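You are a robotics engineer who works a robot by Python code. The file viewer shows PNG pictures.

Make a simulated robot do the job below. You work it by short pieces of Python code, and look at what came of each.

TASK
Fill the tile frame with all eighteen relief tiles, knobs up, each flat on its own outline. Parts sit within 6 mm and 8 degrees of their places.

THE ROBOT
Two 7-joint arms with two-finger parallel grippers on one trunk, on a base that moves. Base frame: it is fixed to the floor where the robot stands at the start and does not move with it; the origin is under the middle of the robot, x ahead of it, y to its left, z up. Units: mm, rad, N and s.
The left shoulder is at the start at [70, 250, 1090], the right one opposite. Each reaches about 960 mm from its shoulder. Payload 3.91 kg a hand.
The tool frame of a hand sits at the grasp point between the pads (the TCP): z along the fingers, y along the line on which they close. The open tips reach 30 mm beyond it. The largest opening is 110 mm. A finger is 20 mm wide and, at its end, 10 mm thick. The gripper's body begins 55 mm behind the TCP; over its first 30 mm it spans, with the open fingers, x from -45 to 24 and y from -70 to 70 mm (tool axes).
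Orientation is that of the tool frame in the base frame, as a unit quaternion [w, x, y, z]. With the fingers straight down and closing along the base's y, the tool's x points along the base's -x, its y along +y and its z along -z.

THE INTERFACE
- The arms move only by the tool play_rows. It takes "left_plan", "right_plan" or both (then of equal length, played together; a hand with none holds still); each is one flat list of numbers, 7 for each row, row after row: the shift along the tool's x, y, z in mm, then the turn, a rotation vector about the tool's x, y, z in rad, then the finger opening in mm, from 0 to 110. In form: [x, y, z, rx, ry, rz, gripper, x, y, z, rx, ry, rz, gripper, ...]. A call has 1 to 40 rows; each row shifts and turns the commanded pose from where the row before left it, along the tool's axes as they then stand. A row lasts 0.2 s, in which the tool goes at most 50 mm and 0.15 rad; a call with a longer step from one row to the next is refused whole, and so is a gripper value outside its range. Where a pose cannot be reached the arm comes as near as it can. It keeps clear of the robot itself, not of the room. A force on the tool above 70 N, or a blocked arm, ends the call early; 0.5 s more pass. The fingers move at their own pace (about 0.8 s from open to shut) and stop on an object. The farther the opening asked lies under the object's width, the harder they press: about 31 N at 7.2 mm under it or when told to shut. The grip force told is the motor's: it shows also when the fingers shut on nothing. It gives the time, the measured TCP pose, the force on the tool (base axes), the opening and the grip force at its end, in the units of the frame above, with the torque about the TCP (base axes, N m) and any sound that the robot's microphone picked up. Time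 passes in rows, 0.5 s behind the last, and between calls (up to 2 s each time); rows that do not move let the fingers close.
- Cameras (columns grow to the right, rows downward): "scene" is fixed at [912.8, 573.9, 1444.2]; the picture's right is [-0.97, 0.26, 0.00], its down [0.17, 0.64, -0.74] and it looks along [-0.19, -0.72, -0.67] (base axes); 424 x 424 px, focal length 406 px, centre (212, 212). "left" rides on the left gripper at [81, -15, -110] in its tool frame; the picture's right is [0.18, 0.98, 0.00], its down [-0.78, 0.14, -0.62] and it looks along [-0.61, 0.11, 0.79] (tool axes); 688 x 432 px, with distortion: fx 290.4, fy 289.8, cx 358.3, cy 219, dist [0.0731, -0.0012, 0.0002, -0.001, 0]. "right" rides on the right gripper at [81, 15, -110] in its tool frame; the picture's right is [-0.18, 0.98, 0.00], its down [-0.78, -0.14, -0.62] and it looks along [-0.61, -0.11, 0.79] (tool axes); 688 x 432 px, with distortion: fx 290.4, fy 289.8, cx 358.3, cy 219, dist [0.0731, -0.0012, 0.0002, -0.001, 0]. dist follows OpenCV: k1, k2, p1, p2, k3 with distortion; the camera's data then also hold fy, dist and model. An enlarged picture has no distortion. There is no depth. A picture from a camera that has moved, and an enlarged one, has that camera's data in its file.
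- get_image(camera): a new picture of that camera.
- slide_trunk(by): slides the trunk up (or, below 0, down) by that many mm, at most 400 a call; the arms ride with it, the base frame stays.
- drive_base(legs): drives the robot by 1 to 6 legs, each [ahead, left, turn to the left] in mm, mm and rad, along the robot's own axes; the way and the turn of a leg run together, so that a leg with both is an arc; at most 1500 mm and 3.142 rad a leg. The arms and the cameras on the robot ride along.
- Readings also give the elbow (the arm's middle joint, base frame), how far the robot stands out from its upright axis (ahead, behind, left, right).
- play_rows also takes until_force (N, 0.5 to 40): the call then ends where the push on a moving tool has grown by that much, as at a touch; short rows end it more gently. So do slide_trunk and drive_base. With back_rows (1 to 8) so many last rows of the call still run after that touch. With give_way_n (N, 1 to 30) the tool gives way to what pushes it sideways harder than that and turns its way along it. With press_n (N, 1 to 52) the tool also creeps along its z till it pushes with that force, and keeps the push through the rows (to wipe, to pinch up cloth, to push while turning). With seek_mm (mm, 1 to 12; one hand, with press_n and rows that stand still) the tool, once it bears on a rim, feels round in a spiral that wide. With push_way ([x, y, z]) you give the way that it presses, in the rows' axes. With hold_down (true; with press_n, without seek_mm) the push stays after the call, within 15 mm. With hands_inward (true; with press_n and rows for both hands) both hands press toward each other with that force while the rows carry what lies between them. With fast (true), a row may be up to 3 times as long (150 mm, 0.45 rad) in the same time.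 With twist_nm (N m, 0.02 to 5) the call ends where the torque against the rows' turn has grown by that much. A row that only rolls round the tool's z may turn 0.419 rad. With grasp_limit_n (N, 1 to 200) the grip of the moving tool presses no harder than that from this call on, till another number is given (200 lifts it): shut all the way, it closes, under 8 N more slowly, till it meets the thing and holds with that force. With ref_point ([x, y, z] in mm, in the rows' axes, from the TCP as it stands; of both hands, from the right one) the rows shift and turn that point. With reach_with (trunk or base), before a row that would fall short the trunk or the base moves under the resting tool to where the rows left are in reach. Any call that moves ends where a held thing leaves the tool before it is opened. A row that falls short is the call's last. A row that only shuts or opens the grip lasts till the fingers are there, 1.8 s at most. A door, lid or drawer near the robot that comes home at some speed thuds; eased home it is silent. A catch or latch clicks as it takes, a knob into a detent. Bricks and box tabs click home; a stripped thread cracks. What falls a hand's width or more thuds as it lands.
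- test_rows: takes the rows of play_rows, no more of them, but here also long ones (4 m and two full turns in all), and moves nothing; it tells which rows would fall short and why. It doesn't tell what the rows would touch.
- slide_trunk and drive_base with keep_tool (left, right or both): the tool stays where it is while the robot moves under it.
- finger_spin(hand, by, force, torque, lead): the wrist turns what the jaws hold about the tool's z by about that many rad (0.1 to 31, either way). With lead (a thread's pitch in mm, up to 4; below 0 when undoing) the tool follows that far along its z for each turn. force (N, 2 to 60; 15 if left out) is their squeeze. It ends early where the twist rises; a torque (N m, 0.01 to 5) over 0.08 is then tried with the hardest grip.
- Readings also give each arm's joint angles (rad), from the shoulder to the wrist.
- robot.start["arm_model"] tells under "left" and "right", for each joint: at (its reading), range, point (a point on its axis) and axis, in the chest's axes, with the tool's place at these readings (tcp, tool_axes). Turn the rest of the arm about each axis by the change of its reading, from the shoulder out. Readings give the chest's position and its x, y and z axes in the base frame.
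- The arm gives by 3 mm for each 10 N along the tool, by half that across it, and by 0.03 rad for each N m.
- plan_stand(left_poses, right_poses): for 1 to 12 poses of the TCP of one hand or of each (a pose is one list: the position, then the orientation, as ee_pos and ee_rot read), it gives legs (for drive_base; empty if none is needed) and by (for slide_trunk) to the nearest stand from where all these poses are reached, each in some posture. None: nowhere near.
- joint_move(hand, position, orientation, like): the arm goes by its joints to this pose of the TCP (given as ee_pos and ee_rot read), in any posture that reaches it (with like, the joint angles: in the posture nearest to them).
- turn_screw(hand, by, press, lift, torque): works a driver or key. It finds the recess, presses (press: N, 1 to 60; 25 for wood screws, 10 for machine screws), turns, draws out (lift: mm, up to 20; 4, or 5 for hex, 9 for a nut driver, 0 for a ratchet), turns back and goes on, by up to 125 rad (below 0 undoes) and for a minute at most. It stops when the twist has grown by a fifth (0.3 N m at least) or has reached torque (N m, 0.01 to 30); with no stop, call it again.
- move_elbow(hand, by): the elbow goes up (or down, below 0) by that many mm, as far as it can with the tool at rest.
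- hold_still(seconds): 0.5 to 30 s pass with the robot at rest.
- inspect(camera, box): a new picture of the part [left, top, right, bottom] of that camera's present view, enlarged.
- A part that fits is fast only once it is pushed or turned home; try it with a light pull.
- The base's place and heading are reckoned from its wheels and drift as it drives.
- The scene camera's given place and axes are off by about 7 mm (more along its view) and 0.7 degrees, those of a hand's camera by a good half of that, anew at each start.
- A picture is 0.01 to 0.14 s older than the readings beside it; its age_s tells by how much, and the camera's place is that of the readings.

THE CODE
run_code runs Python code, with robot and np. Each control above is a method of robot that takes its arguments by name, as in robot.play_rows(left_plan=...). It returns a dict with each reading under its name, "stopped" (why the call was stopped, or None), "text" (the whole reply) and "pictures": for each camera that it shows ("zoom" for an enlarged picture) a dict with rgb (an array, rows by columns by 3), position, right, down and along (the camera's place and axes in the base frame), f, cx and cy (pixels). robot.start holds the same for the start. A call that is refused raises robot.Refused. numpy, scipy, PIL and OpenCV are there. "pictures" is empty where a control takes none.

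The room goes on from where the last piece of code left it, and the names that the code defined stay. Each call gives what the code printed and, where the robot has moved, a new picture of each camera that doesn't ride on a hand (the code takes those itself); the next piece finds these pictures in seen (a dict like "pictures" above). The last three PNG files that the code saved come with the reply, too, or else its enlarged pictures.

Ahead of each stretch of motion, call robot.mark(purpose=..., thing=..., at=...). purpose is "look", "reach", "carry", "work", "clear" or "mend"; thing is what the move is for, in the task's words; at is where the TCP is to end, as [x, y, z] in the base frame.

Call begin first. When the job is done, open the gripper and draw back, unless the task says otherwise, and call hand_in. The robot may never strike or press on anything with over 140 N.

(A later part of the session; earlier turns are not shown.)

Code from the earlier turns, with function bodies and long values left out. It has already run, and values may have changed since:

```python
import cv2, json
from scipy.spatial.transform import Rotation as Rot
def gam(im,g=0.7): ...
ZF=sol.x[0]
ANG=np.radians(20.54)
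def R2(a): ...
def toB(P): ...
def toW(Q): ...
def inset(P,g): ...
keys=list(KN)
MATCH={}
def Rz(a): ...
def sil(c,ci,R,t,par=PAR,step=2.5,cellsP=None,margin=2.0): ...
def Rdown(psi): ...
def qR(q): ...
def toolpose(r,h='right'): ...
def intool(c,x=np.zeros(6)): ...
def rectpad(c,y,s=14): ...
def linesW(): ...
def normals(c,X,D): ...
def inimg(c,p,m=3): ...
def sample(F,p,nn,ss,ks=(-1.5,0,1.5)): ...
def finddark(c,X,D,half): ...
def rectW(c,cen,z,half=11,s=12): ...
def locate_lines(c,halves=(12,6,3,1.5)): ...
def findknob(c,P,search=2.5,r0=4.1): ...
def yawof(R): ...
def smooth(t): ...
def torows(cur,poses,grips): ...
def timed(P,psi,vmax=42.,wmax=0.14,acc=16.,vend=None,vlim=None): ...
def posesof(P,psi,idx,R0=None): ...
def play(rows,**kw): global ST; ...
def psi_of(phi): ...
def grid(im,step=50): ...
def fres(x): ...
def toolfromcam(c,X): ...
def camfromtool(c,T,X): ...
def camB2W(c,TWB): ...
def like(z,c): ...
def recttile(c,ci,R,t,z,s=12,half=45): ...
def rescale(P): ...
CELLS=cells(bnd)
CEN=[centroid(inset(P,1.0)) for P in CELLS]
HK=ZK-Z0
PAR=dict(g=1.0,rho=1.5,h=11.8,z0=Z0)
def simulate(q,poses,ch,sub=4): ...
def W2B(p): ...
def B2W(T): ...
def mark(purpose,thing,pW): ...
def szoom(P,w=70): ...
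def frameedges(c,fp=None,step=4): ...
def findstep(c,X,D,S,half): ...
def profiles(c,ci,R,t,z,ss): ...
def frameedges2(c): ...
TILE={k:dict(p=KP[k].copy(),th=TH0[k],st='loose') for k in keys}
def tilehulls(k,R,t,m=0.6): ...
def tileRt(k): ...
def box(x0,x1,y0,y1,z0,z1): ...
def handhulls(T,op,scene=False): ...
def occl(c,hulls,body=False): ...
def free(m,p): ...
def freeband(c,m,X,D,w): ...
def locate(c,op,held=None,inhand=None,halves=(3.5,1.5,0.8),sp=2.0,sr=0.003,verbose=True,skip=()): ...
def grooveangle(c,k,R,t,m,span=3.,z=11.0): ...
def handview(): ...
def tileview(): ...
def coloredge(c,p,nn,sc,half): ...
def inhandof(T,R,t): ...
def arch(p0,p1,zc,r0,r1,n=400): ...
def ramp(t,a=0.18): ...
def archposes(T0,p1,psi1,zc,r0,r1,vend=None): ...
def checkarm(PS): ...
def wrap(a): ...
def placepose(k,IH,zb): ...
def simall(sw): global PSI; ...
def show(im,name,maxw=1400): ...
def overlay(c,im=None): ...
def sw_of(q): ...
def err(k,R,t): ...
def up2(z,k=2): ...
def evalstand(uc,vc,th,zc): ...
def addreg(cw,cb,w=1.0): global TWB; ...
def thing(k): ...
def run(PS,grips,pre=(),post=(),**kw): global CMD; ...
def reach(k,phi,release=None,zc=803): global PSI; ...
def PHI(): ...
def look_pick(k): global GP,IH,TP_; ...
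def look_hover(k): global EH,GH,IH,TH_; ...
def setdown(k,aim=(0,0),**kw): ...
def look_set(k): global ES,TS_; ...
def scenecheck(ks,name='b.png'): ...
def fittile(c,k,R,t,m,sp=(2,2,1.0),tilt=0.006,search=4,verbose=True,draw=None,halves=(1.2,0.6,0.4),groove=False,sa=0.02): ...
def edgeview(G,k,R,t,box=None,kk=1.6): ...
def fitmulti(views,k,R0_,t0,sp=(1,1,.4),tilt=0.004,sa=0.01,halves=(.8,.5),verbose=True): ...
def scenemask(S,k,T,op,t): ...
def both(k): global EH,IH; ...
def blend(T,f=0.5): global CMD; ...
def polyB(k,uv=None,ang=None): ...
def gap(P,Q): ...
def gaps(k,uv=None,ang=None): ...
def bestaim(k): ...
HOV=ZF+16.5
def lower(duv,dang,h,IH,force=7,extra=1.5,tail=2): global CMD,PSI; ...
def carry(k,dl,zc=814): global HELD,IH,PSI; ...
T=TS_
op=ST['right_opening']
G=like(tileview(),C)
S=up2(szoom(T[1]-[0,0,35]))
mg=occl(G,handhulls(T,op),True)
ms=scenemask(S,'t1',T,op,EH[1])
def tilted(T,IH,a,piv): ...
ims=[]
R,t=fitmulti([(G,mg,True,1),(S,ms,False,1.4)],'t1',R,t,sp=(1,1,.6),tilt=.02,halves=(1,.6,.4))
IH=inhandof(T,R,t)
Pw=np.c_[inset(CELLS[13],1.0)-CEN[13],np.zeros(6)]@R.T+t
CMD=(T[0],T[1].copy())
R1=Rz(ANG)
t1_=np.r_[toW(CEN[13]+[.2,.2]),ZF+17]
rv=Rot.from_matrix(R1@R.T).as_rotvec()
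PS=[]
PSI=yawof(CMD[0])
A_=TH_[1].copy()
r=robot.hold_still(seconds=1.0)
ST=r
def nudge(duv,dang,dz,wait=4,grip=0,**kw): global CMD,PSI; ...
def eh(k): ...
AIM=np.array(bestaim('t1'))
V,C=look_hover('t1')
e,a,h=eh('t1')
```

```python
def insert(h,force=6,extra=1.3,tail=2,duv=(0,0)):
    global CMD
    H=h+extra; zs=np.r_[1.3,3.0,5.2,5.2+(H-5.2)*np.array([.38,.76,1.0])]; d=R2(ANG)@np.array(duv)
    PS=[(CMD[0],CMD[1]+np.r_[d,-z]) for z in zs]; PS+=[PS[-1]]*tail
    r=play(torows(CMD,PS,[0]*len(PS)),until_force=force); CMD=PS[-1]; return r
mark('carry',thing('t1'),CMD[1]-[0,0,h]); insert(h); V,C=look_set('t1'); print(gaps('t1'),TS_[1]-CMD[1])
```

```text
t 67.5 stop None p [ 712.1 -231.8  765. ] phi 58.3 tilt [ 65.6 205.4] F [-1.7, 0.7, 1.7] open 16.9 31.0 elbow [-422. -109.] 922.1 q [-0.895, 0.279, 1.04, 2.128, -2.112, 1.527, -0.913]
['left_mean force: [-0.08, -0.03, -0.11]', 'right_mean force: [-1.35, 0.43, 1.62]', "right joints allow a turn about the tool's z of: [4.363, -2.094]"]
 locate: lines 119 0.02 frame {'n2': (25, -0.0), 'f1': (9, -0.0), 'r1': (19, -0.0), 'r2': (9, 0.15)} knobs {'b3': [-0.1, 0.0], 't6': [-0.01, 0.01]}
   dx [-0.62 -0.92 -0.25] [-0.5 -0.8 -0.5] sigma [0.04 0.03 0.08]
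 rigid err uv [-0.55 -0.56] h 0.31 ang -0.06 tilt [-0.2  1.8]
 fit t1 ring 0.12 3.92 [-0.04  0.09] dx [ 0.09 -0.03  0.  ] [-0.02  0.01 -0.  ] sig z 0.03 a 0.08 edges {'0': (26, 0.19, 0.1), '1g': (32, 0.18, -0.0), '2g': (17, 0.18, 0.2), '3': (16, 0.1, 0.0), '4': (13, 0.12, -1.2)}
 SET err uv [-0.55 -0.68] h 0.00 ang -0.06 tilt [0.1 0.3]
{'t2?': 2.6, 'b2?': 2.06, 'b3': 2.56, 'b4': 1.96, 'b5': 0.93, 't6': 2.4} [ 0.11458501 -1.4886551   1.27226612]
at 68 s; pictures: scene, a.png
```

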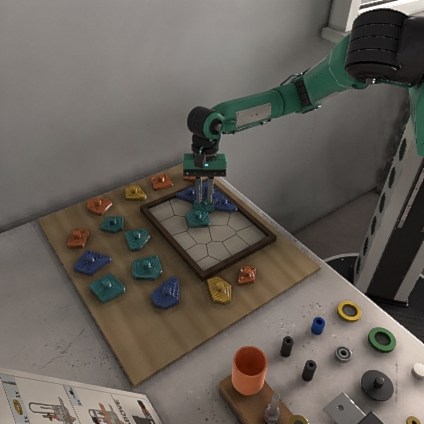

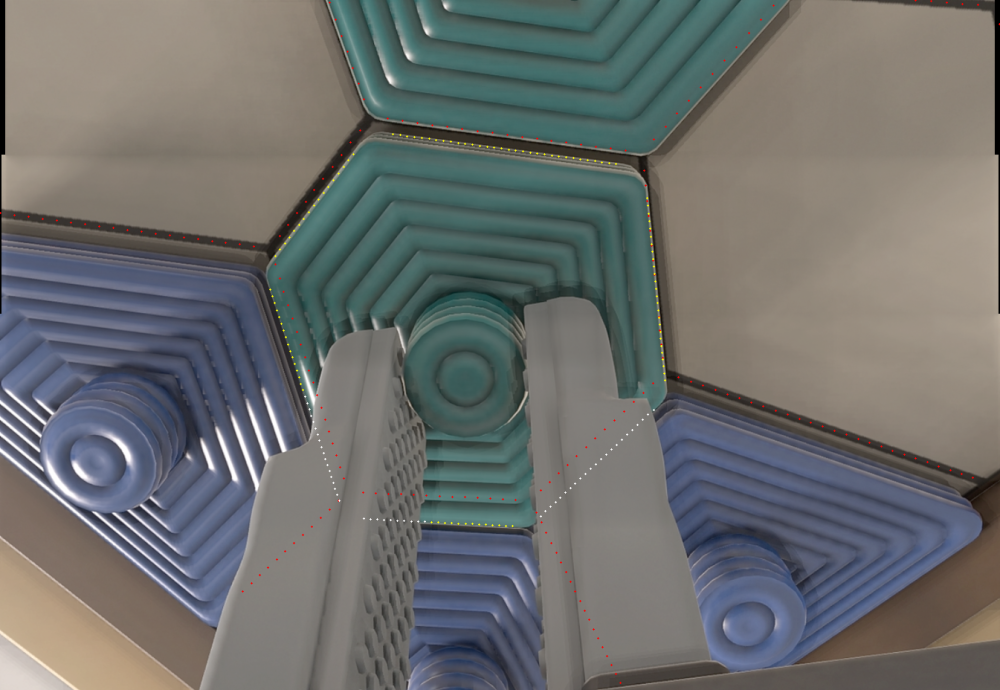

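```python
CMD=(CMD[0],CMD[1]+[0.2,-0.6,0.2])
reach('t3',85,release='t1'); V,C=look_pick('t3'); scenecheck(['t1','t6'])
```

```text
t 68.1 stop None p [ 714.9 -232.7  763.9] phi 58.6 tilt [ 63.  214.1] F [1.4, -1.9, 3.2] open 33.6 0.1 elbow [-422. -109.] 922.1 q [-0.897, 0.278, 1.044, 2.124, -2.103, 1.524, -0.927]
['left_mean force: [-0.04, -0.25, 0.22]', 'right_mean force: [-0.3, 0.29, 1.89]', "right joints allow a turn about the tool's z of: [4.363, -2.094]"]
 sim: min elbow v -167 z 930 end [-177. -159.] 975 q end [-0.62  0.92  0.66  1.62 -2.09  1.54 -1.14] margin [0.25 0.69 1.49 0.36 0.76 0.38 1.86]
t 70.7 stop None p [ 907.2 -143.9  757.7] phi 85.9 tilt [0. 0.] F [0.6, -0.4, 0.6] open 33.7 0.0 elbow [-166. -159.] 974.4 q [-0.634, 0.92, 0.67, 1.637, -2.086, 1.536, -1.136]
["right joints allow a turn about the tool's z of: [4.712, -1.92]"]
 locate: lines 96 0.04 frame {'f0': (29, -0.1)} knobs {'t3': [0.62, -0.02], 'b1': [0.03, 0.12]}
   dx [-0.55 -0.73 -0.45] [ 2.6 -2.1  0.8] sigma [0.09 0.07 0.08]
 actual-cmd [-0.5   0.04  0.86] fk-cmd [-0.23  0.5   1.5 ] tilt [0.1 1.6] yaw 0.18
 fit t3 ring 0.12 3.89 [0.01 0.09] dx [ 0.57 -0.22 -0.34] [-0.01  0.06  0.91] sig z 0.32 a 0.09 edges {'0g': (37, 0.07, 0.1), '2': (39, 0.0, -0.1), '3': (18, -0.0, -0.1), '4': (15, -0.1, -0.0)}
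 in hand [-0.62  0.94 46.2 ]
 scene t1 err uv [-2.01 -0.16] h 0.00 ang -0.34 tilt [-0.3 -0.1] ring-model [-1.83  0.03]
 scene t6 err uv [-0.52 -0.21] h -0.00 ang -0.30 tilt [0.1 0. ] ring-model [-0.48  0.03]
at 71 s; pictures: scene, a.png, b.png
```

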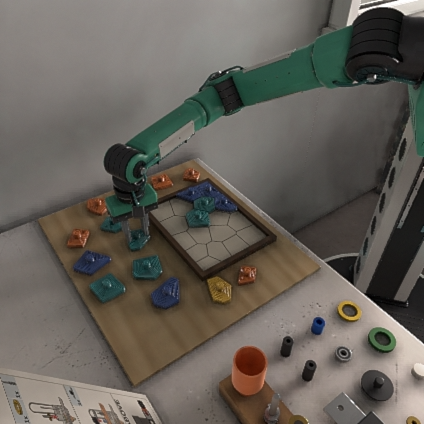

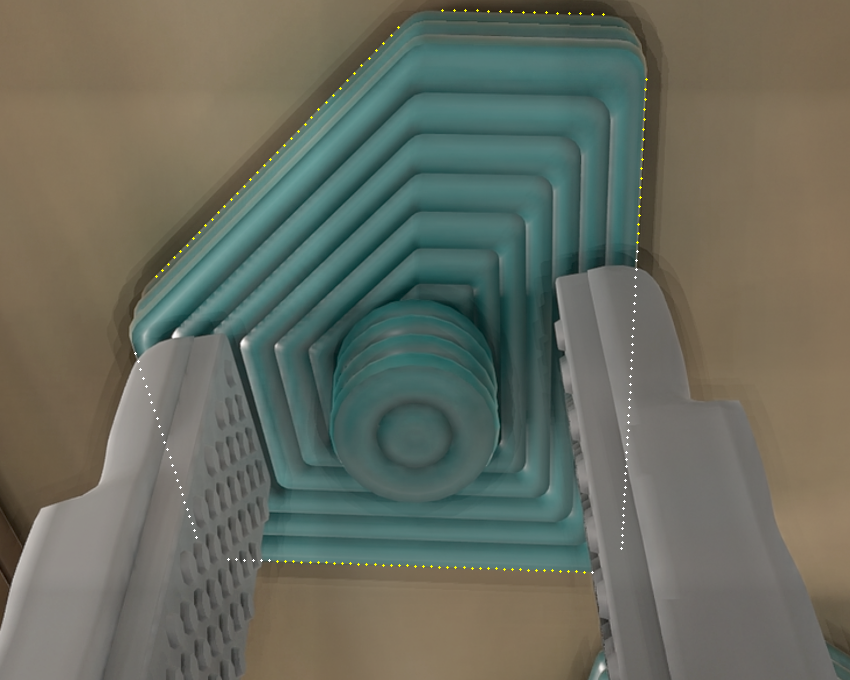

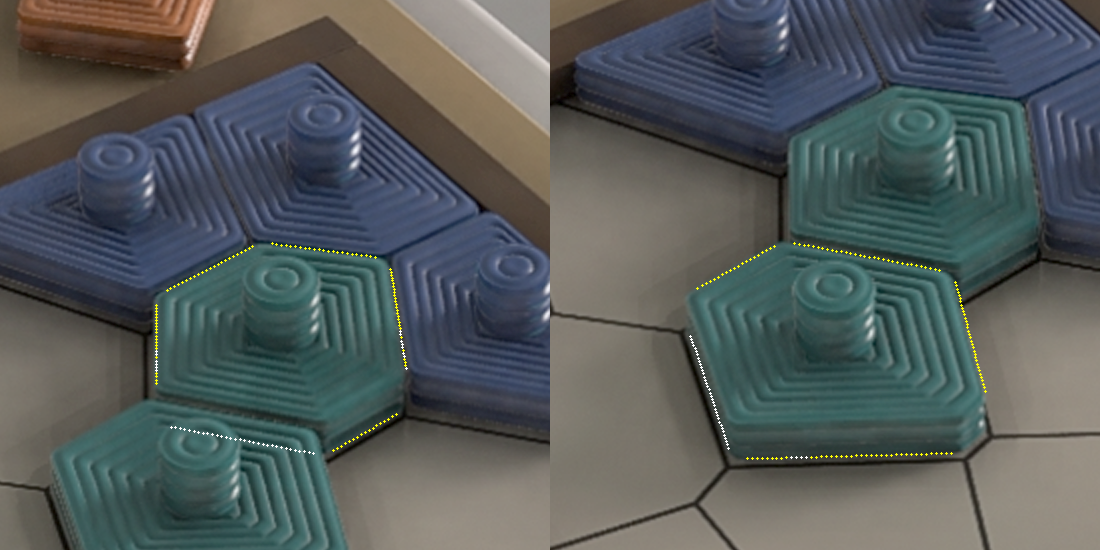

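```python
TILE['t1']['p']+=[-1.35,0,0]
def carry(k,dl,zc=814):
    global PSI,IH,HELD
    IH=(IH[0],IH[1]*[1,0,1]); psi1,p1=placepose(k,IH,HOV); psi1=PSI+np.radians(dl)+wrap(psi1-PSI-np.radians(dl))
    PS,_=archposes(CMD,p1,psi1,zc,30,14); print(' turn %.1f rows %d'%(np.degrees(psi1-PSI),len(PS))); PS+=[PS[-1]]*3
    tx=robot.test_rows(right_plan=torows(CMD,PS,[0]*len(PS)))['text']
    if not tx.startswith('every'): raise RuntimeError(tx)
    mark('carry',thing(k),p1-[0,0,HOV-ZF]); run(PS,[0]*len(PS),pre=[0,0,0,0,0,0,0]); PSI=psi1; TILE[k]['st']='held'
carry('t3',-167); V,C=look_hover('t3'); both('t3'); AIM=np.array(bestaim('t3'))
```

```text
turn -167.1 rows 25
 sim: min elbow v -168 z 857 end [-411.  -43.] 859 q end [-0.67  0.18  0.84  2.4  -2.51  1.94  1.72] margin [0.47 0.58 1.66 0.09 0.36 0.   1.28]
t 77.3 stop None p [ 642.3 -143.8  783.5] phi -81.1 tilt [-0.3 -4.5] F [0.5, 0.5, -1.1] open 16.7 30.6 elbow [-384. -118.] 918.5 q [-0.86, 0.365, 0.763, 2.405, -2.361, 1.765, 1.934]
['left_mean force: [-0.01, 0.22, 0.06]', 'right_mean force: [0.09, -0.02, -1.01]', "right joints allow a turn about the tool's z of: [1.396, -5.061]"]
 locate: lines 231 0.02 frame {'n2': (27, -0.15), 'f1': (28, 0.05), 'l1': (27, -0.25), 'l2': (3, 0.15)} knobs {'t6': [-0.03, -0.04]}
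   dx [ 0.56 -0.17  0.32] [-2.9  2.8  1.9] sigma [0.04 0.06 0.12]
 actual-cmd [1.03 0.39 1.39] tilt [-4.1 -5.8] yaw 0.39
 fit t3 ring 0.12 3.88 [ 0.05 -0.01] dx [ 0.15 -0.32 -0.2 ] [-0.01 -0.01 -0.11] sig z 0.25 a 0.08 edges {'0g': (37, -0.07, 0.1), '1': (15, -0.03, 0.2), '2': (16, -0.05, -0.2), '3': (36, 0.01, -0.0), '4': (15, -0.05, -0.2)}
 HOVER err uv [ 0.86 -0.53] h 17.69 ang 0.28 tilt [3.2 4.1] in hand [-2.60e-01  2.00e-02  4.64e+01]
 multi dx [ 0.08  0.1  -0.16] [ 0.11 -0.39 -0.1 ] sig [0.09 0.1  0.13] bias [-0.1  -0.08 -0.02  0.07 -0.03  0.18 -0.13  0.15 -0.06] [5, 4]
 BOTH err uv [ 0.97 -0.47] h 17.53 ang 0.18 tilt [-3.5  2.3] [-0.31 -0.1  46.56]
 aim [-0.   -0.15] {'o3?': 2.02, 't2?': 1.89, 't5?': 2.15, 'b3': 2.99, 'n': 1.6}
at 77 s; pictures: scene, a.png, b.png, c.png
```

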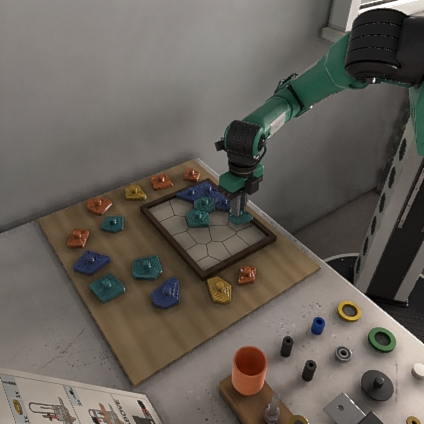

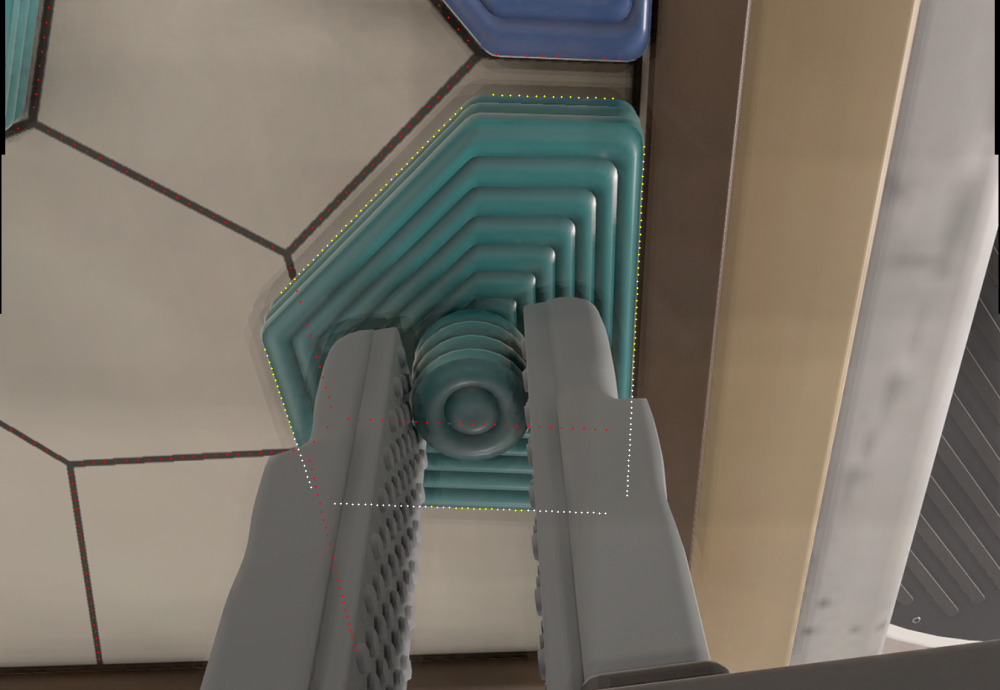

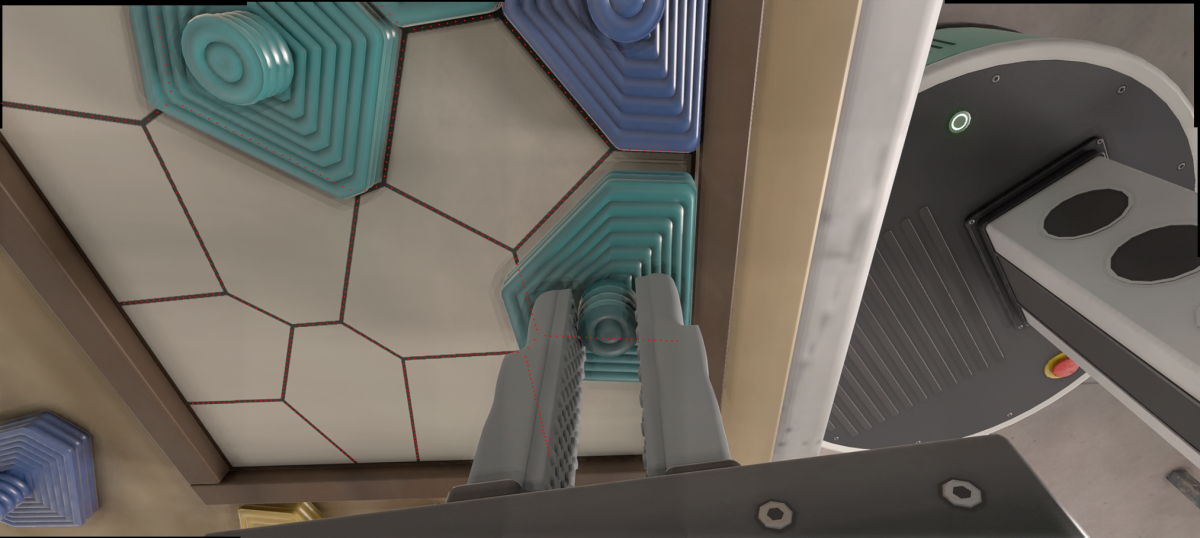

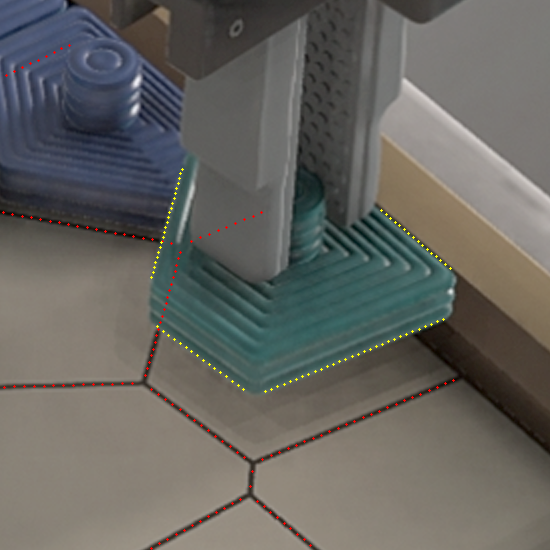

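```python
LAG=np.array([-0.6,-0.25])
def insert(k,aim,force=6,extra=1.0,tail=2):
    global CMD,PSI
    e,a,h=eh(k); duv=np.array(aim)-e-LAG; d=R2(ANG)@duv; H=h+extra
    hs=[x for x in(15.3,14.0) if x<h-0.5]; hs=(hs if hs else [h])+[12.3,10.2,6.2,2.0,-extra]
    t0=CMD[1]+CMD[0]@IH[1]; R=Rz(-a)@CMD[0]; PS=[(R,t0+np.r_[d,x-h]-R@IH[1]) for x in hs]; PS+=[PS[-1]]*tail
    r=play(torows(CMD,PS,[0]*len(PS)),until_force=force); CMD=PS[-1]; PSI-=a; print(' from',e.round(2),'commanded',duv.round(2),'expect',np.round(aim,2)); return r
insert('t3',(-.1,-.4)); V,C=look_set('t3'); print(gaps('t3'),TS_[1]-CMD[1])
```

```text
t 79.4 stop stopped in row 8 (right hand): the force on the tool changed by as much as was asked; the commanded pose now lies on the row's line, as far along as the tool got p [ 640.2 -145.9  765.3] phi -81.1 tilt [-0.3 -4.5] F [-0.2, 0.0, 0.1] open 16.7 30.3 elbow [-392. -116.] 916.4 q [-0.864, 0.347, 0.728, 2.377, -2.398, 1.721, 1.915]
["right joints allow a turn about the tool's z of: [1.396, -5.236]", "stopped in row 8 (right hand): the force on the tool changed by as much as was asked; the commanded pose now lies on the row's line, as far along as the tool got"]
 from [ 0.97 -0.47] commanded [-0.47  0.32] expect [-0.1 -0.4]
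 locate: lines 205 0.02 frame {'n2': (26, -0.13), 'f1': (23, 0.0), 'l1': (18, -0.35)} knobs {'t6': [-0.06, 0.0]}
   dx [ 0.92 -0.31 -0.45] [-1.1  4.2  0.4] sigma [0.05 0.08 0.12]
 rigid err uv [-1.4 -0.7] h 0.23 ang 0.18 tilt [-4.8  2.2]
 fit t3 ring 0.12 3.90 [0.02 0.06] dx [-0.08  0.01  0.  ] [0.01 0.02 0.05] sig z 0.03 a 0.07 edges {'0g': (37, 0.1, -0.1), '1': (15, 0.03, 0.3), '2': (16, -0.02, 0.1), '3': (36, 0.08, -0.0), '4': (15, 0.03, 0.7)}
 SET err uv [-1.46 -0.55] h 0.00 ang 0.23 tilt [ 0.3 -0.1]
{'o3?': 3.48, 't2?': 2.47, 't5?': 2.58, 'b3': 2.4, 'n': 0.02} [-0.61900486 -0.80042199  2.62705219]
at 79 s; pictures: scene, a.png
```

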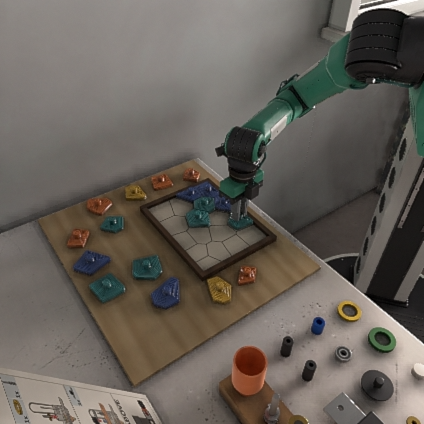

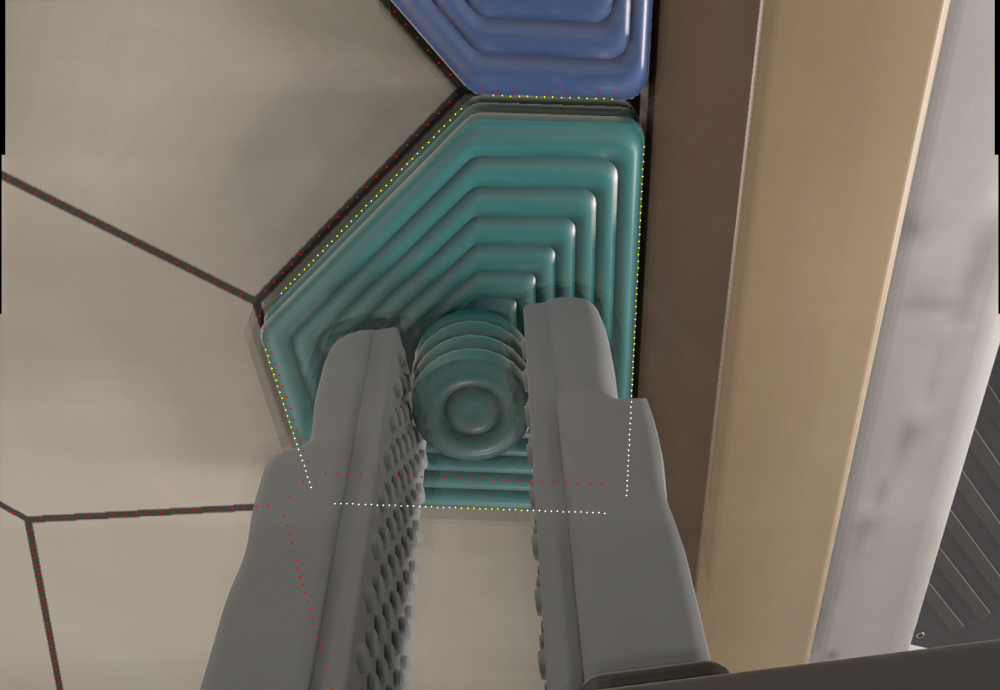

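```python
CMD=(CMD[0],CMD[1]+[0,0,1.4])
def refresh(ks=None):
    """renew placed knobs from the scene camera where they show"""
    out={}
    for k in ks or [j for j in keys if TILE[j]['st']=='placed']:
        S=up2(szoom(TILE[k]['p'])); Q,sc,rr=findknob(S,TILE[k]['p'],r0=3.9)
        if Q is not None and sc>0.06 and abs(rr-3.87)<.2:
            d=Q+[0.48,0.05,0]-TILE[k]['p']; out[k]=d[:2].round(2).tolist()
            if np.linalg.norm(d)>0.3: TILE[k]['p']=TILE[k]['p']+d
        else: out[k]=None
    print(' knobs moved',out)
reach('t2',-70,release='t3'); V,C=look_pick('t2'); refresh()
```

```text
t 80.0 stop None p [ 641.8 -145.2  766.7] phi -81.1 tilt [-3.  -5.2] F [-1.0, -0.1, -0.6] open 33.5 0.1 elbow [-392. -116.] 914.3 q [-0.86, 0.349, 0.728, 2.375, -2.398, 1.724, 1.916]
['left_mean force: [-0.26, 0.25, -0.25]', 'right_mean force: [-0.2, 0.15, -0.1]', "right joints allow a turn about the tool's z of: [1.396, -5.236]"]
 sim: min elbow v -161 z 920 end [-166. -152.] 969 q end [-0.55  0.92  0.75  1.39 -2.12  1.55  1.31] margin [0.29 0.75 1.66 0.12 0.48 0.21 1.07]
t 82.8 stop None p [ 961.1 -210.2  758.8] phi -68.7 tilt [ 0. -0.] F [-0.4, -0.4, 0.3] open 33.5 0.1 elbow [-154. -151.] 964.1 q [-0.569, 0.918, 0.763, 1.408, -2.117, 1.559, 1.318]
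["right joints allow a turn about the tool's z of: [2.094, -4.363]"]
 locate: lines 15 0.02 frame {'f0': (7, -0.0), 'r0': (5, -0.07)} knobs {'t2': [-0.07, 0.02], 'o4': [0.01, -0.02], 'b1': [0.03, 0.01]}
   dx [ 0.56 -0.05 -1.23] [-2.1  0.8  0.4] sigma [0.09 0.14 0.12]
 actual-cmd [-1.23  1.2   1.9 ] fk-cmd [-1.68  1.48  3.24] tilt [-2.6 -3.1] yaw 0.60
 fit t2 ring 0.11 3.89 [-0.08 -0.09] dx [ 0.01  0.12 -0.18] [-0.03 -0.04  0.47] sig z 0.29 a 0.07 edges {'0': (17, -0.05, -0.0), '1': (14, -0.02, 0.2), '2': (35, -0.07, -0.1), '3': (37, -0.01, 0.1), '4': (5, 0.08, -0.0)}
 in hand [ 1.6  -0.41 47.07]
 knobs moved {'t1': [-0.01, 0.11], 't3': [0.28, 0.0], 'b3': [0.08, -0.22], 'b4': [0.16, -0.24], 'b5': [-0.07, -0.47], 't6': [-0.06, 0.19]}
at 83 s; pictures: scene, a.png
```

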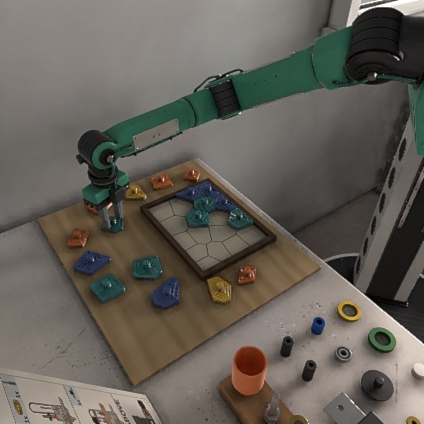

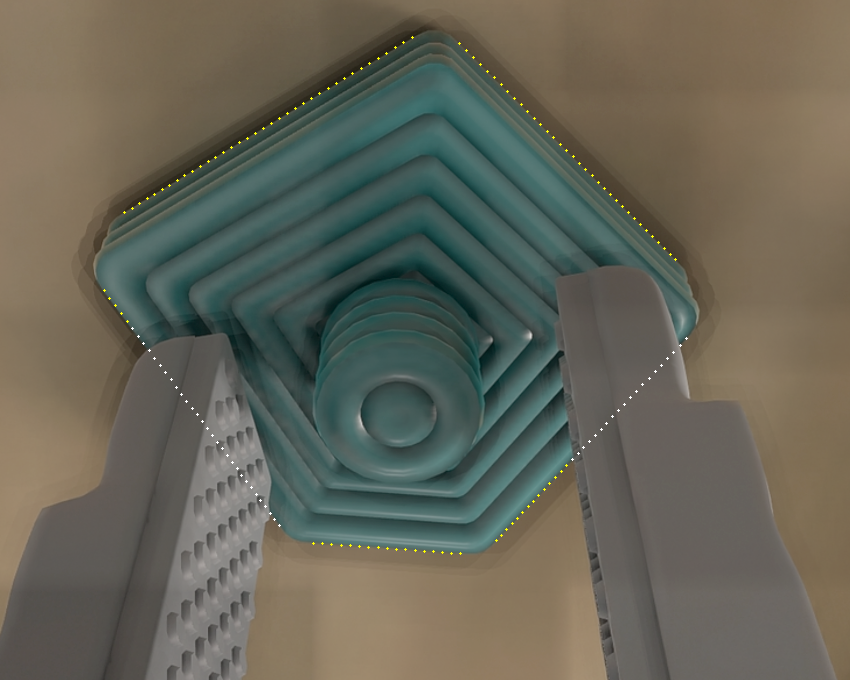

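```python
CMD=(CMD[0],CMD[1]+[0,0,1.2])
carry('t2',182); V,C=look_hover('t2'); both('t2'); AIM=np.array(bestaim('t2'))
```

```text
turn 181.8 rows 27
 sim: min elbow v -213 z 972 end [-338. -203.] 1034 q end [-1.14  0.66  0.81  2.28 -2.14  1.45 -1.31] margin [0.   1.06 1.62 0.22 0.72 0.36 1.67]
t 89.4 stop None p [ 689.6 -168.1  781.4] phi 112.9 tilt [ 0.3 -4.5] F [0.2, 0.0, -0.6] open 16.6 31.8 elbow [-356. -156.] 952.9 q [-0.937, 0.494, 0.826, 2.286, -2.241, 1.656, -1.461]
['left_mean force: [-0.4, 0.09, 0.15]', 'right_mean force: [0.13, -0.04, -0.83]', "right joints allow a turn about the tool's z of: [4.712, -1.571]"]
 locate: lines 163 0.03 frame {'n2': (47, -0.0), 'f1': (31, -0.0), 'f2': (7, 0.0)} knobs {'t3': [0.05, 0.04], 'b3': [-0.18, -0.11]}
   dx [-0.77 -1.03  0.34] [ 1.7 -0.6  0. ] sigma [0.04 0.04 0.08]
 actual-cmd [-0.68  2.18 -1.23] tilt [ 1.6 -1.9] yaw 0.48
 fit t2 ring 0.12 3.86 [0.04 0.06] dx [ 0.1  -0.34 -0.02] [-0.12  0.07 -0.18] sig z 0.25 a 0.08 edges {'0': (13, -0.05, -0.2), '1': (7, 0.03, -0.0), '2': (35, -0.06, -0.1), '3': (37, 0.0, -0.1), '4': (14, 0.06, -0.4)}
 HOVER err uv [0.12 1.81] h 15.25 ang 0.30 tilt [2.8 6.6] in hand [ 1.28 -0.16 47.09]
 multi dx [-0.02  0.1   0.13] [-0.02 -0.08  0.04] sig [0.09 0.17 0.2 ] bias [-0.06  0.02 -0.11 -0.02  0.07 -0.01 -0.07 -0.07  0.12 -0.05] [5, 5]
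 BOTH err uv [0.14 1.91] h 15.38 ang 0.34 tilt [1.5 6.9] [ 1.36 -0.11 46.97]
 aim [-0.6 -0. ] {'o3?': 2.32, 't1': 2.06, 't3': 2.07, 'b3': 3.29, 't6': 2.41}
at 89 s; pictures: scene, a.png, b.png, c.png
```

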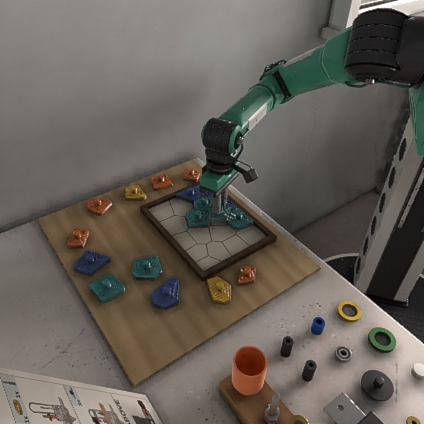

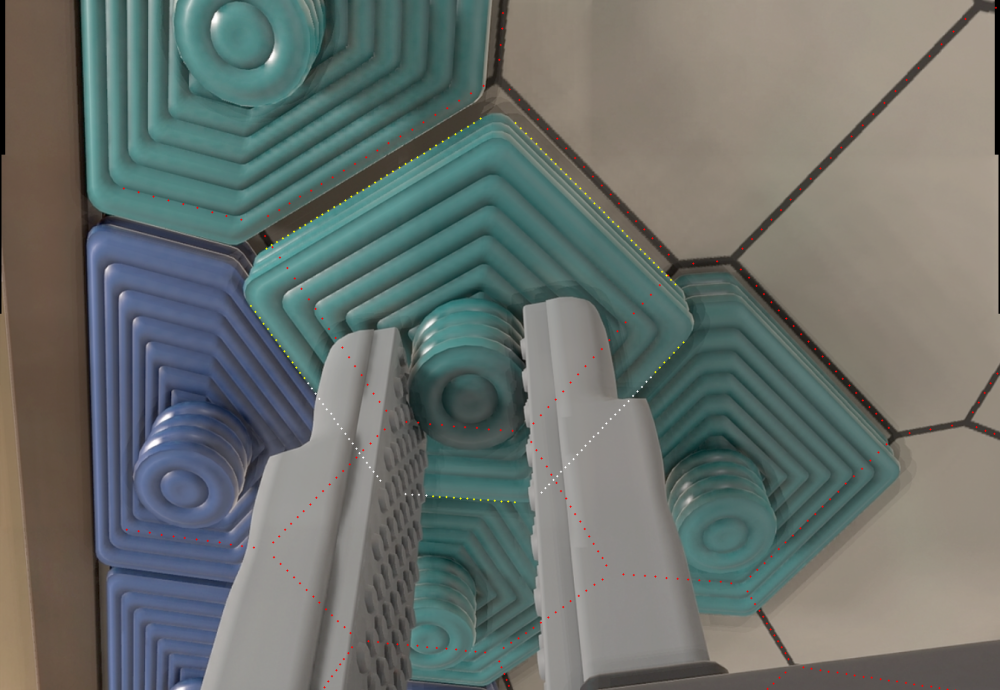

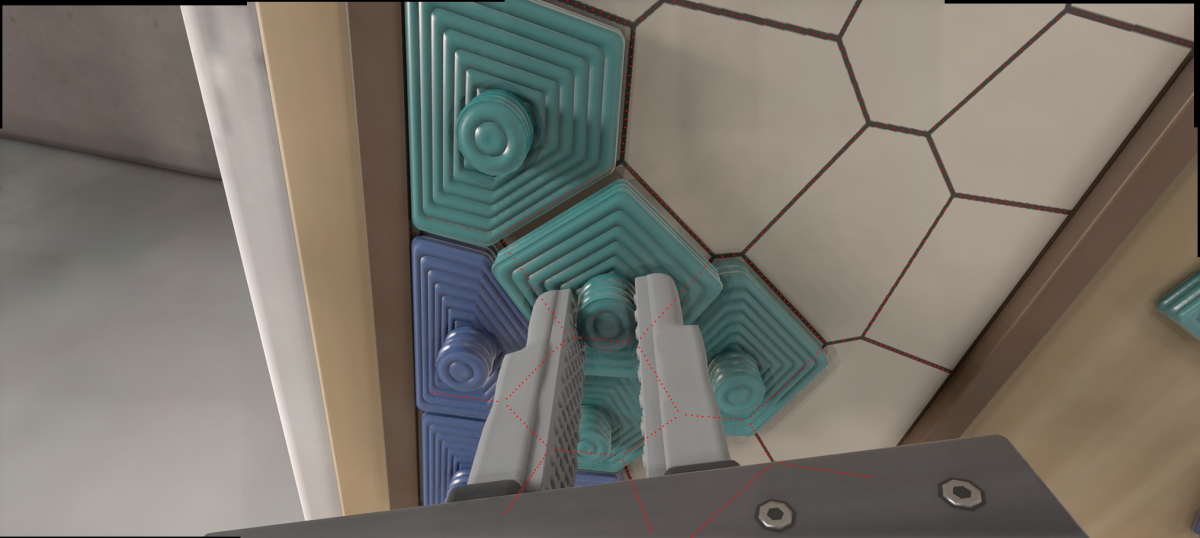

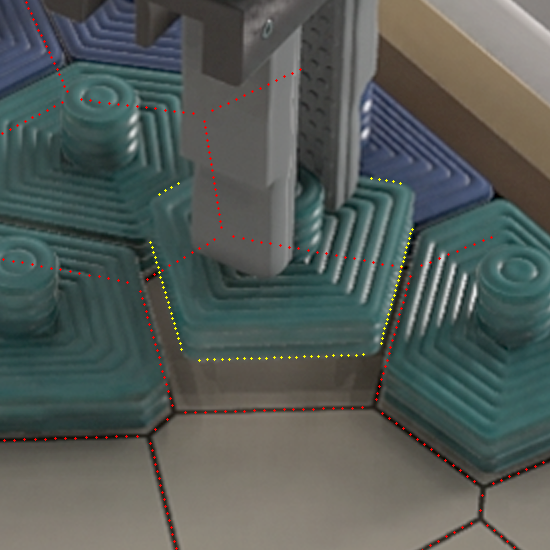

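```python
def placedgaps(k,e,a): return {j:g for j,g in gaps(k,e,a).items() if not j.endswith('?')}
def approach(k,aim,frac=1.0,h1=13.9,bias=(0,0)):
    e,a,h=eh(k); nudge((np.array(aim)-e)*frac+np.array(bias),-a*0.8,min(0,h1-h),wait=1)
    look_hover(k); both(k); e,a,h=eh(k); g=placedgaps(k,e,a); g2=placedgaps(k,e+LAG*.7,a); print(' gaps',gaps(k,e,a),'with lag',g2)
    return min(list(g.values())+list(g2.values())+[9])
def goin(k,duv=(0,0),force=6,extra=0.6,tail=1):
    global CMD
    e,a,h=eh(k); d=R2(ANG)@np.array(duv,float); hs=[h-1.3,h-3,h-5.4,4.6,1.4,-extra]
    PS=[(CMD[0],CMD[1]+np.r_[d*f,x-h]) for x,f in zip(hs,[0,0,.3,.7,1,1])]; PS+=[PS[-1]]*tail
    r=play(torows(CMD,PS,[0]*len(PS)),until_force=force); CMD=PS[-1]; look_set(k); print(' gaps',gaps(k),'E',(TS_[1]-CMD[1]).round(2)); return r
m=approach('t2',AIM+[.3,.1],frac=.65)
if m>1.0: goin('t2')
```

```text
t 89.9 stop None p [ 689.8 -170.1  781. ] phi 112.9 tilt [ 0.3 -4.5] F [0.4, 0.4, -0.7] open 16.6 30.8 elbow [-360. -153.] 954.7 q [-0.942, 0.49, 0.829, 2.281, -2.241, 1.651, -1.466]
["right joints allow a turn about the tool's z of: [4.712, -1.571]"]
 commanded [-0.28 -1.17] -1.48 -0.28
 locate: lines 183 0.02 frame {'n2': (47, -0.0), 'f1': (34, 0.02), 'f2': (7, 0.05)} knobs {'t3': [0.1, 0.12], 'b3': [-0.14, -0.03]}
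   dx [-0.79  0.11  0.26] [ 1.1 -0.3 -0. ] sigma [0.04 0.04 0.08]
 actual-cmd [-0.86  1.25 -0.63] tilt [ 1.  -3.3] yaw 0.70
 fit t2 ring 0.11 3.85 [0.02 0.05] dx [-0.01 -0.01  0.03] [-0.02  0.06  0.04] sig z 0.27 a 0.09 edges {'0': (13, -0.06, -0.0), '1': (7, 0.03, 0.0), '2g': (35, -0.04, -0.0), '3': (37, -0.01, -0.0), '4': (14, 0.1, 0.1)}
 HOVER err uv [-0.71 -0.12] h 14.53 ang 0.33 tilt [3.  8.6] in hand [ 1.37 -0.12 46.93]
 multi dx [0.   0.01 0.01] [-0.   -0.07 -0.02] sig [0.09 0.17 0.21] bias [-0.09  0.02 -0.08 -0.02  0.12 -0.01 -0.05  0.08 -0.06] [5, 4]
 BOTH err uv [-0.7  -0.12] h 14.54 ang 0.31 tilt [1.8 8.7] [ 1.37 -0.12 46.92]
 gaps {'o3?': 2.36, 't1': 1.89, 't3': 2.16, 'b3': 3.01, 't6': 2.35} with lag {'t1': 1.76, 't3': 2.01, 'b3': 2.57, 't6': 2.66}
t 91.5 stop None p [ 690.9 -169.5  766.3] phi 112.9 tilt [ 0.3 -4.5] F [0.8, -1.2, 2.7] open 16.5 31.2 elbow [-359. -156.] 951.1 q [-0.937, 0.487, 0.798, 2.255, -2.265, 1.62, -1.477]
["right joints allow a turn about the tool's z of: [4.887, -1.571]"]
 locate: lines 150 0.03 frame {'n2': (43, 0.0), 'f1': (25, 0.05), 'f2': (4, -0.05)} knobs {'t3': [0.17, 0.2], 'b3': [-0.11, -0.01]}
   dx [-0.44  0.64  0.92] [ 2.8 -0.3 -1.6] sigma [0.04 0.04 0.08]
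 rigid err uv [ 0.22 -1.63] h 0.26 ang 0.31 tilt [1.1 8.9]
 fit t2 ring 0.12 3.92 [0.02 0.18] dx [0.05 0.14 0.  ] [-0.04  0.02  0.2 ] sig z 0.03 a 0.06 edges {'0': (13, 0.07, -0.1), '1': (7, 0.04, 0.0), '2': (35, -0.04, -0.1), '3': (37, 0.03, 0.0), '4': (14, 0.1, 0.2)}
 SET err uv [ 0.34 -1.65] h 0.00 ang 0.51 tilt [0.4 0.8]
 gaps {'o3?': 2.99, 't1': 0.24, 't3': 3.92, 'b3': 2.77, 't6': 0.71} E [0.49 0.17 0.23]
at 92 s; pictures: scene, b.png, c.png, a.png
```

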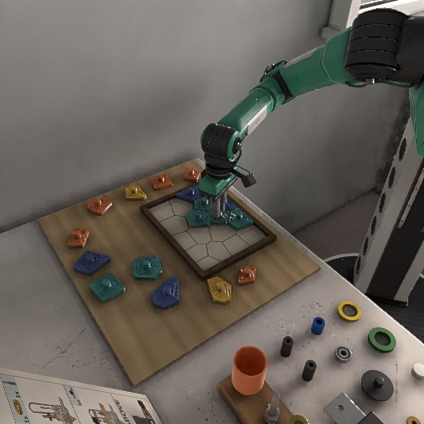

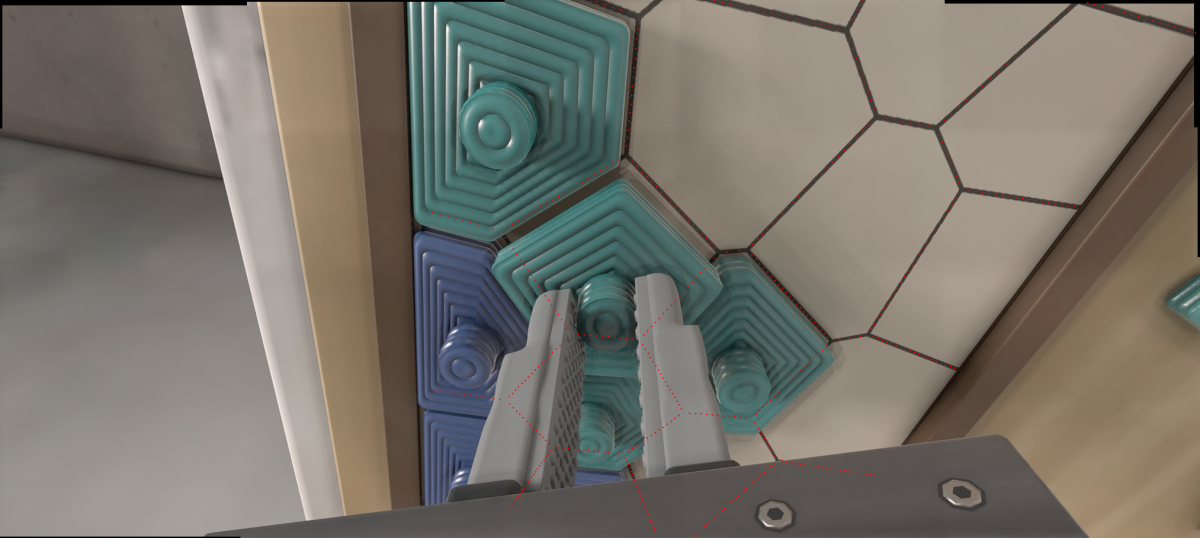

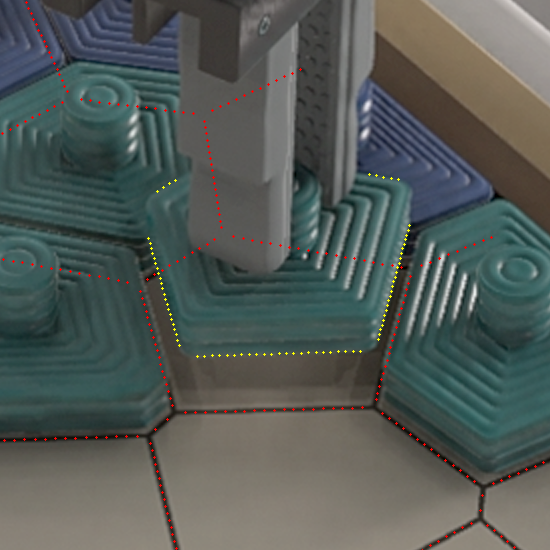

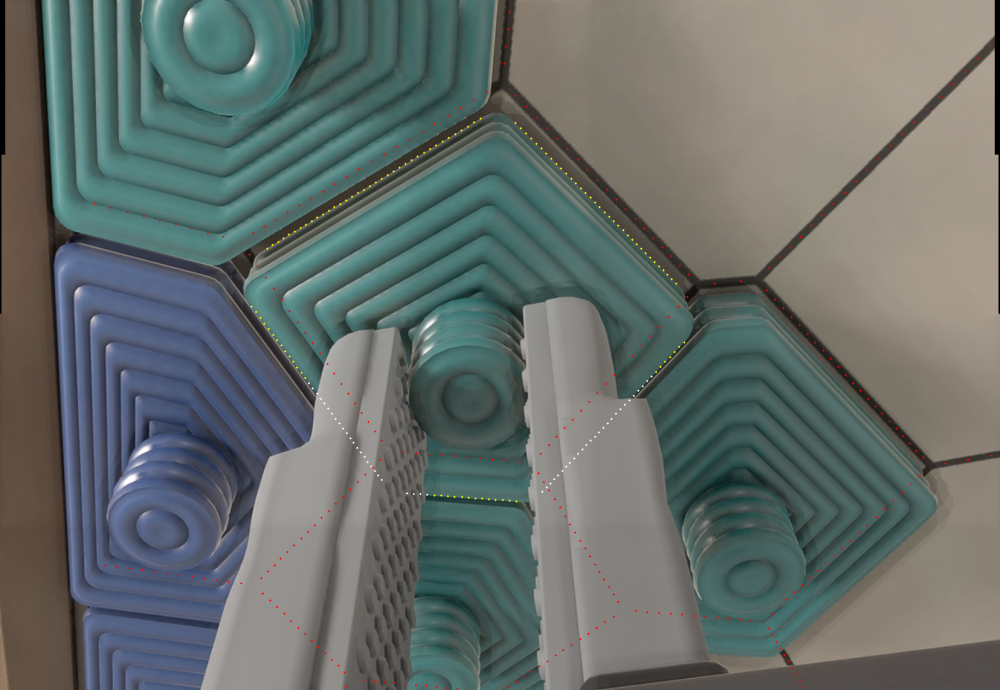

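```python
def fixyaw(d):
    global CMD,PSI
    CMD=(Rz(np.radians(d))@CMD[0],CMD[1]); PSI+=np.radians(d)
fixyaw(0.5); CMD=(CMD[0],CMD[1]+[0,0.4,-0.6])
reach('o3',108,release='t2'); V,C=look_pick('o3'); refresh()
```

```text
t 92.5 stop None p [ 692.  -170.2  766.2] phi 113.0 tilt [-1.6 -3.7] F [-0.4, 0.0, 0.2] open 33.4 0.0 elbow [-362. -153.] 956.0 q [-0.937, 0.489, 0.798, 2.253, -2.262, 1.621, -1.477]
['left_mean force: [0.23, 0.08, -0.04]', 'right_mean force: [-0.03, -0.22, 0.08]', "right joints allow a turn about the tool's z of: [4.887, -1.571]"]
 sim: min elbow v -181 z 958 end [-159. -168.] 1001 q end [-0.65  0.99  0.82  1.15 -2.02  1.46 -1.99] margin [0.21 0.89 1.57 0.24 0.61 0.33 1.01]
t 95.5 stop None p [ 995.9 -298.9  759. ] phi 108.9 tilt [-1.8  0.9] F [0.3, -0.2, 0.7] open 33.4 0.0 elbow [-152. -164.] 996.3 q [-0.665, 0.984, 0.841, 1.169, -2.018, 1.468, -1.997]
["right joints allow a turn about the tool's z of: [5.411, -1.047]"]
 locate: lines 0 0.00 frame {} knobs {'y1': [0.0, -0.03], 'o3': [0.0, 0.03]}
   dx [-0.56  0.03 -0.42] [ 0.5 -0.3 -1.5] sigma [0.1  0.21 0.28]
 actual-cmd [-0.67 -2.05  2.35] fk-cmd [-0.04 -2.08  2.78] tilt [-0.2  0.3] yaw 0.08
 fit o3 ring 0.12 3.91 [-0.19  0.12] dx [ 0.29 -0.13 -0.04] [-0.03 -0.04  0.32] sig z 0.31 a 0.07 edges {'0g': (17, 0.2, -0.1), '2': (41, -0.12, 0.0), '3': (10, 0.0, -0.2), '4': (22, 0.05, -0.1), '6': (9, 0.11, -0.9)}
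 in hand [ 0.9   1.95 47.39]
 knobs moved {'t1': [0.29, -0.08], 't2': [-0.36, 0.47], 't3': [0.3, -0.04], 'b3': [0.06, -0.23], 'b4': [0.15, -0.18], 'b5': [-0.02, 0.04], 't6': [-0.02, 0.12]}
at 96 s; pictures: scene, a.png
```

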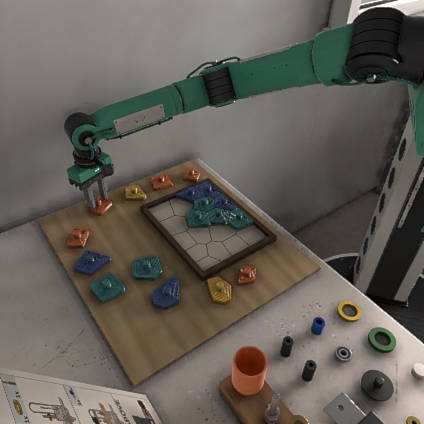

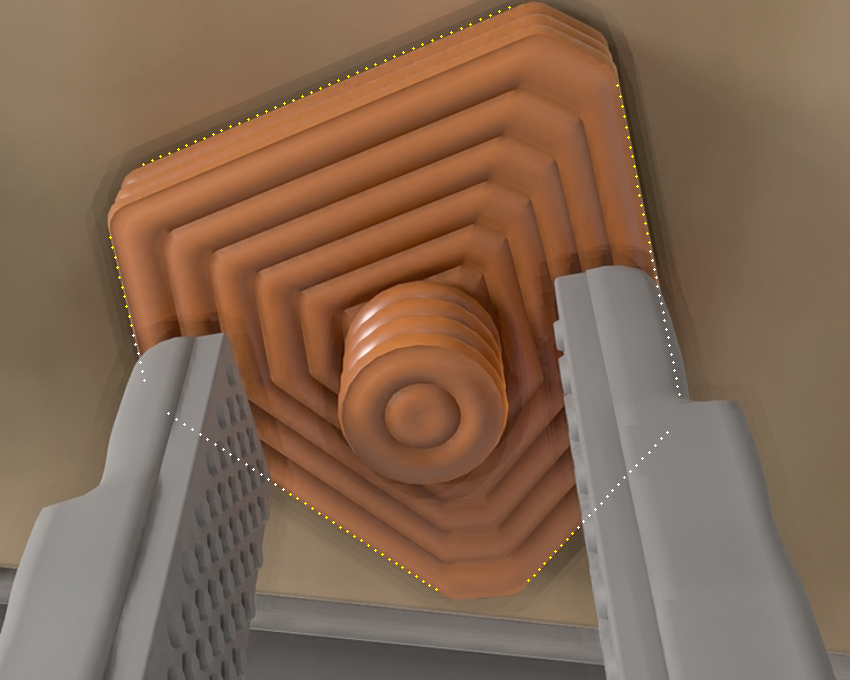

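```python
carry('o3',-146); V,C=look_hover('o3'); both('o3'); AIM=np.array(bestaim('o3'))
```

```text
turn -146.0 rows 23
 sim: min elbow v -179 z 853 end [-337.  -63.] 853 q end [-0.56  0.34  0.77  2.28 -2.47  1.96  1.04] margin [0.41 0.75 1.57 0.22 0.39 0.   1.02]
t 101.3 stop None p [ 696.3 -113.9  782.2] phi -37.1 tilt [-3.1 -7.6] F [0.1, 0.7, -0.6] open 16.8 30.4 elbow [-309. -139.] 922.5 q [-0.777, 0.55, 0.709, 2.285, -2.295, 1.754, 1.262]
['left_mean force: [-0.03, -0.03, 0.14]', 'right_mean force: [0.12, -0.1, -1.13]', "right joints allow a turn about the tool's z of: [1.92, -4.538]"]
 locate: lines 134 0.02 frame {'n2': (21, 0.01), 'f1': (17, 0.0), 'l1': (25, -0.34), 'l2': (4, 0.16)} knobs {'t1': [0.32, 0.01], 't2': [-0.08, 0.08], 't3': [-0.09, -0.17], 'b3': [0.06, 0.07], 'y2': [0.25, 0.07], 'o5': [0.09, 0.08]}
   dx [-0.24 -0.41 -0.64] [-2.6  0.2  0.4] sigma [0.04 0.04 0.06]
 actual-cmd [ 0.26 -0.65 -0.58] tilt [-2.1 -7.3] yaw 0.21
 fit o3 ring 0.12 3.94 [-0.06 -0.03] dx [ 0.23 -0.07  0.16] [-0.    0.19  0.73] sig z 0.30 a 0.08 edges {'0g': (35, 0.07, -0.2), '2': (41, 0.09, 0.0), '3': (16, -0.0, 0.2), '4': (14, 0.06, 0.1)}
 HOVER err uv [-0.   -1.13] h 16.08 ang 0.94 tilt [6.7 7.3] in hand [ 1.14  0.   47.23]
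 multi dx [ 0.1  -0.06  0.22] [ 0.17 -0.08 -0.14] sig [0.11 0.09 0.13] bias [ 0.11  0.06 -0.02  0.01  0.22  0.05  0.06  0.14  0.07] [4, 5]
 BOTH err uv [ 0.07 -1.22] h 16.31 ang 0.80 tilt [5.3 4.3] [1.250e+00 3.000e-02 4.701e+01]
 aim [-0.3 -0.3] {'o2?': 2.29, 'y1?': 2.14, 't2': 2.19, 't3': 2.89, 't5?': 1.98, 'y2?': 2.42, 't6': 2.02}
at 101 s; pictures: scene, a.png, b.png, c.png
```

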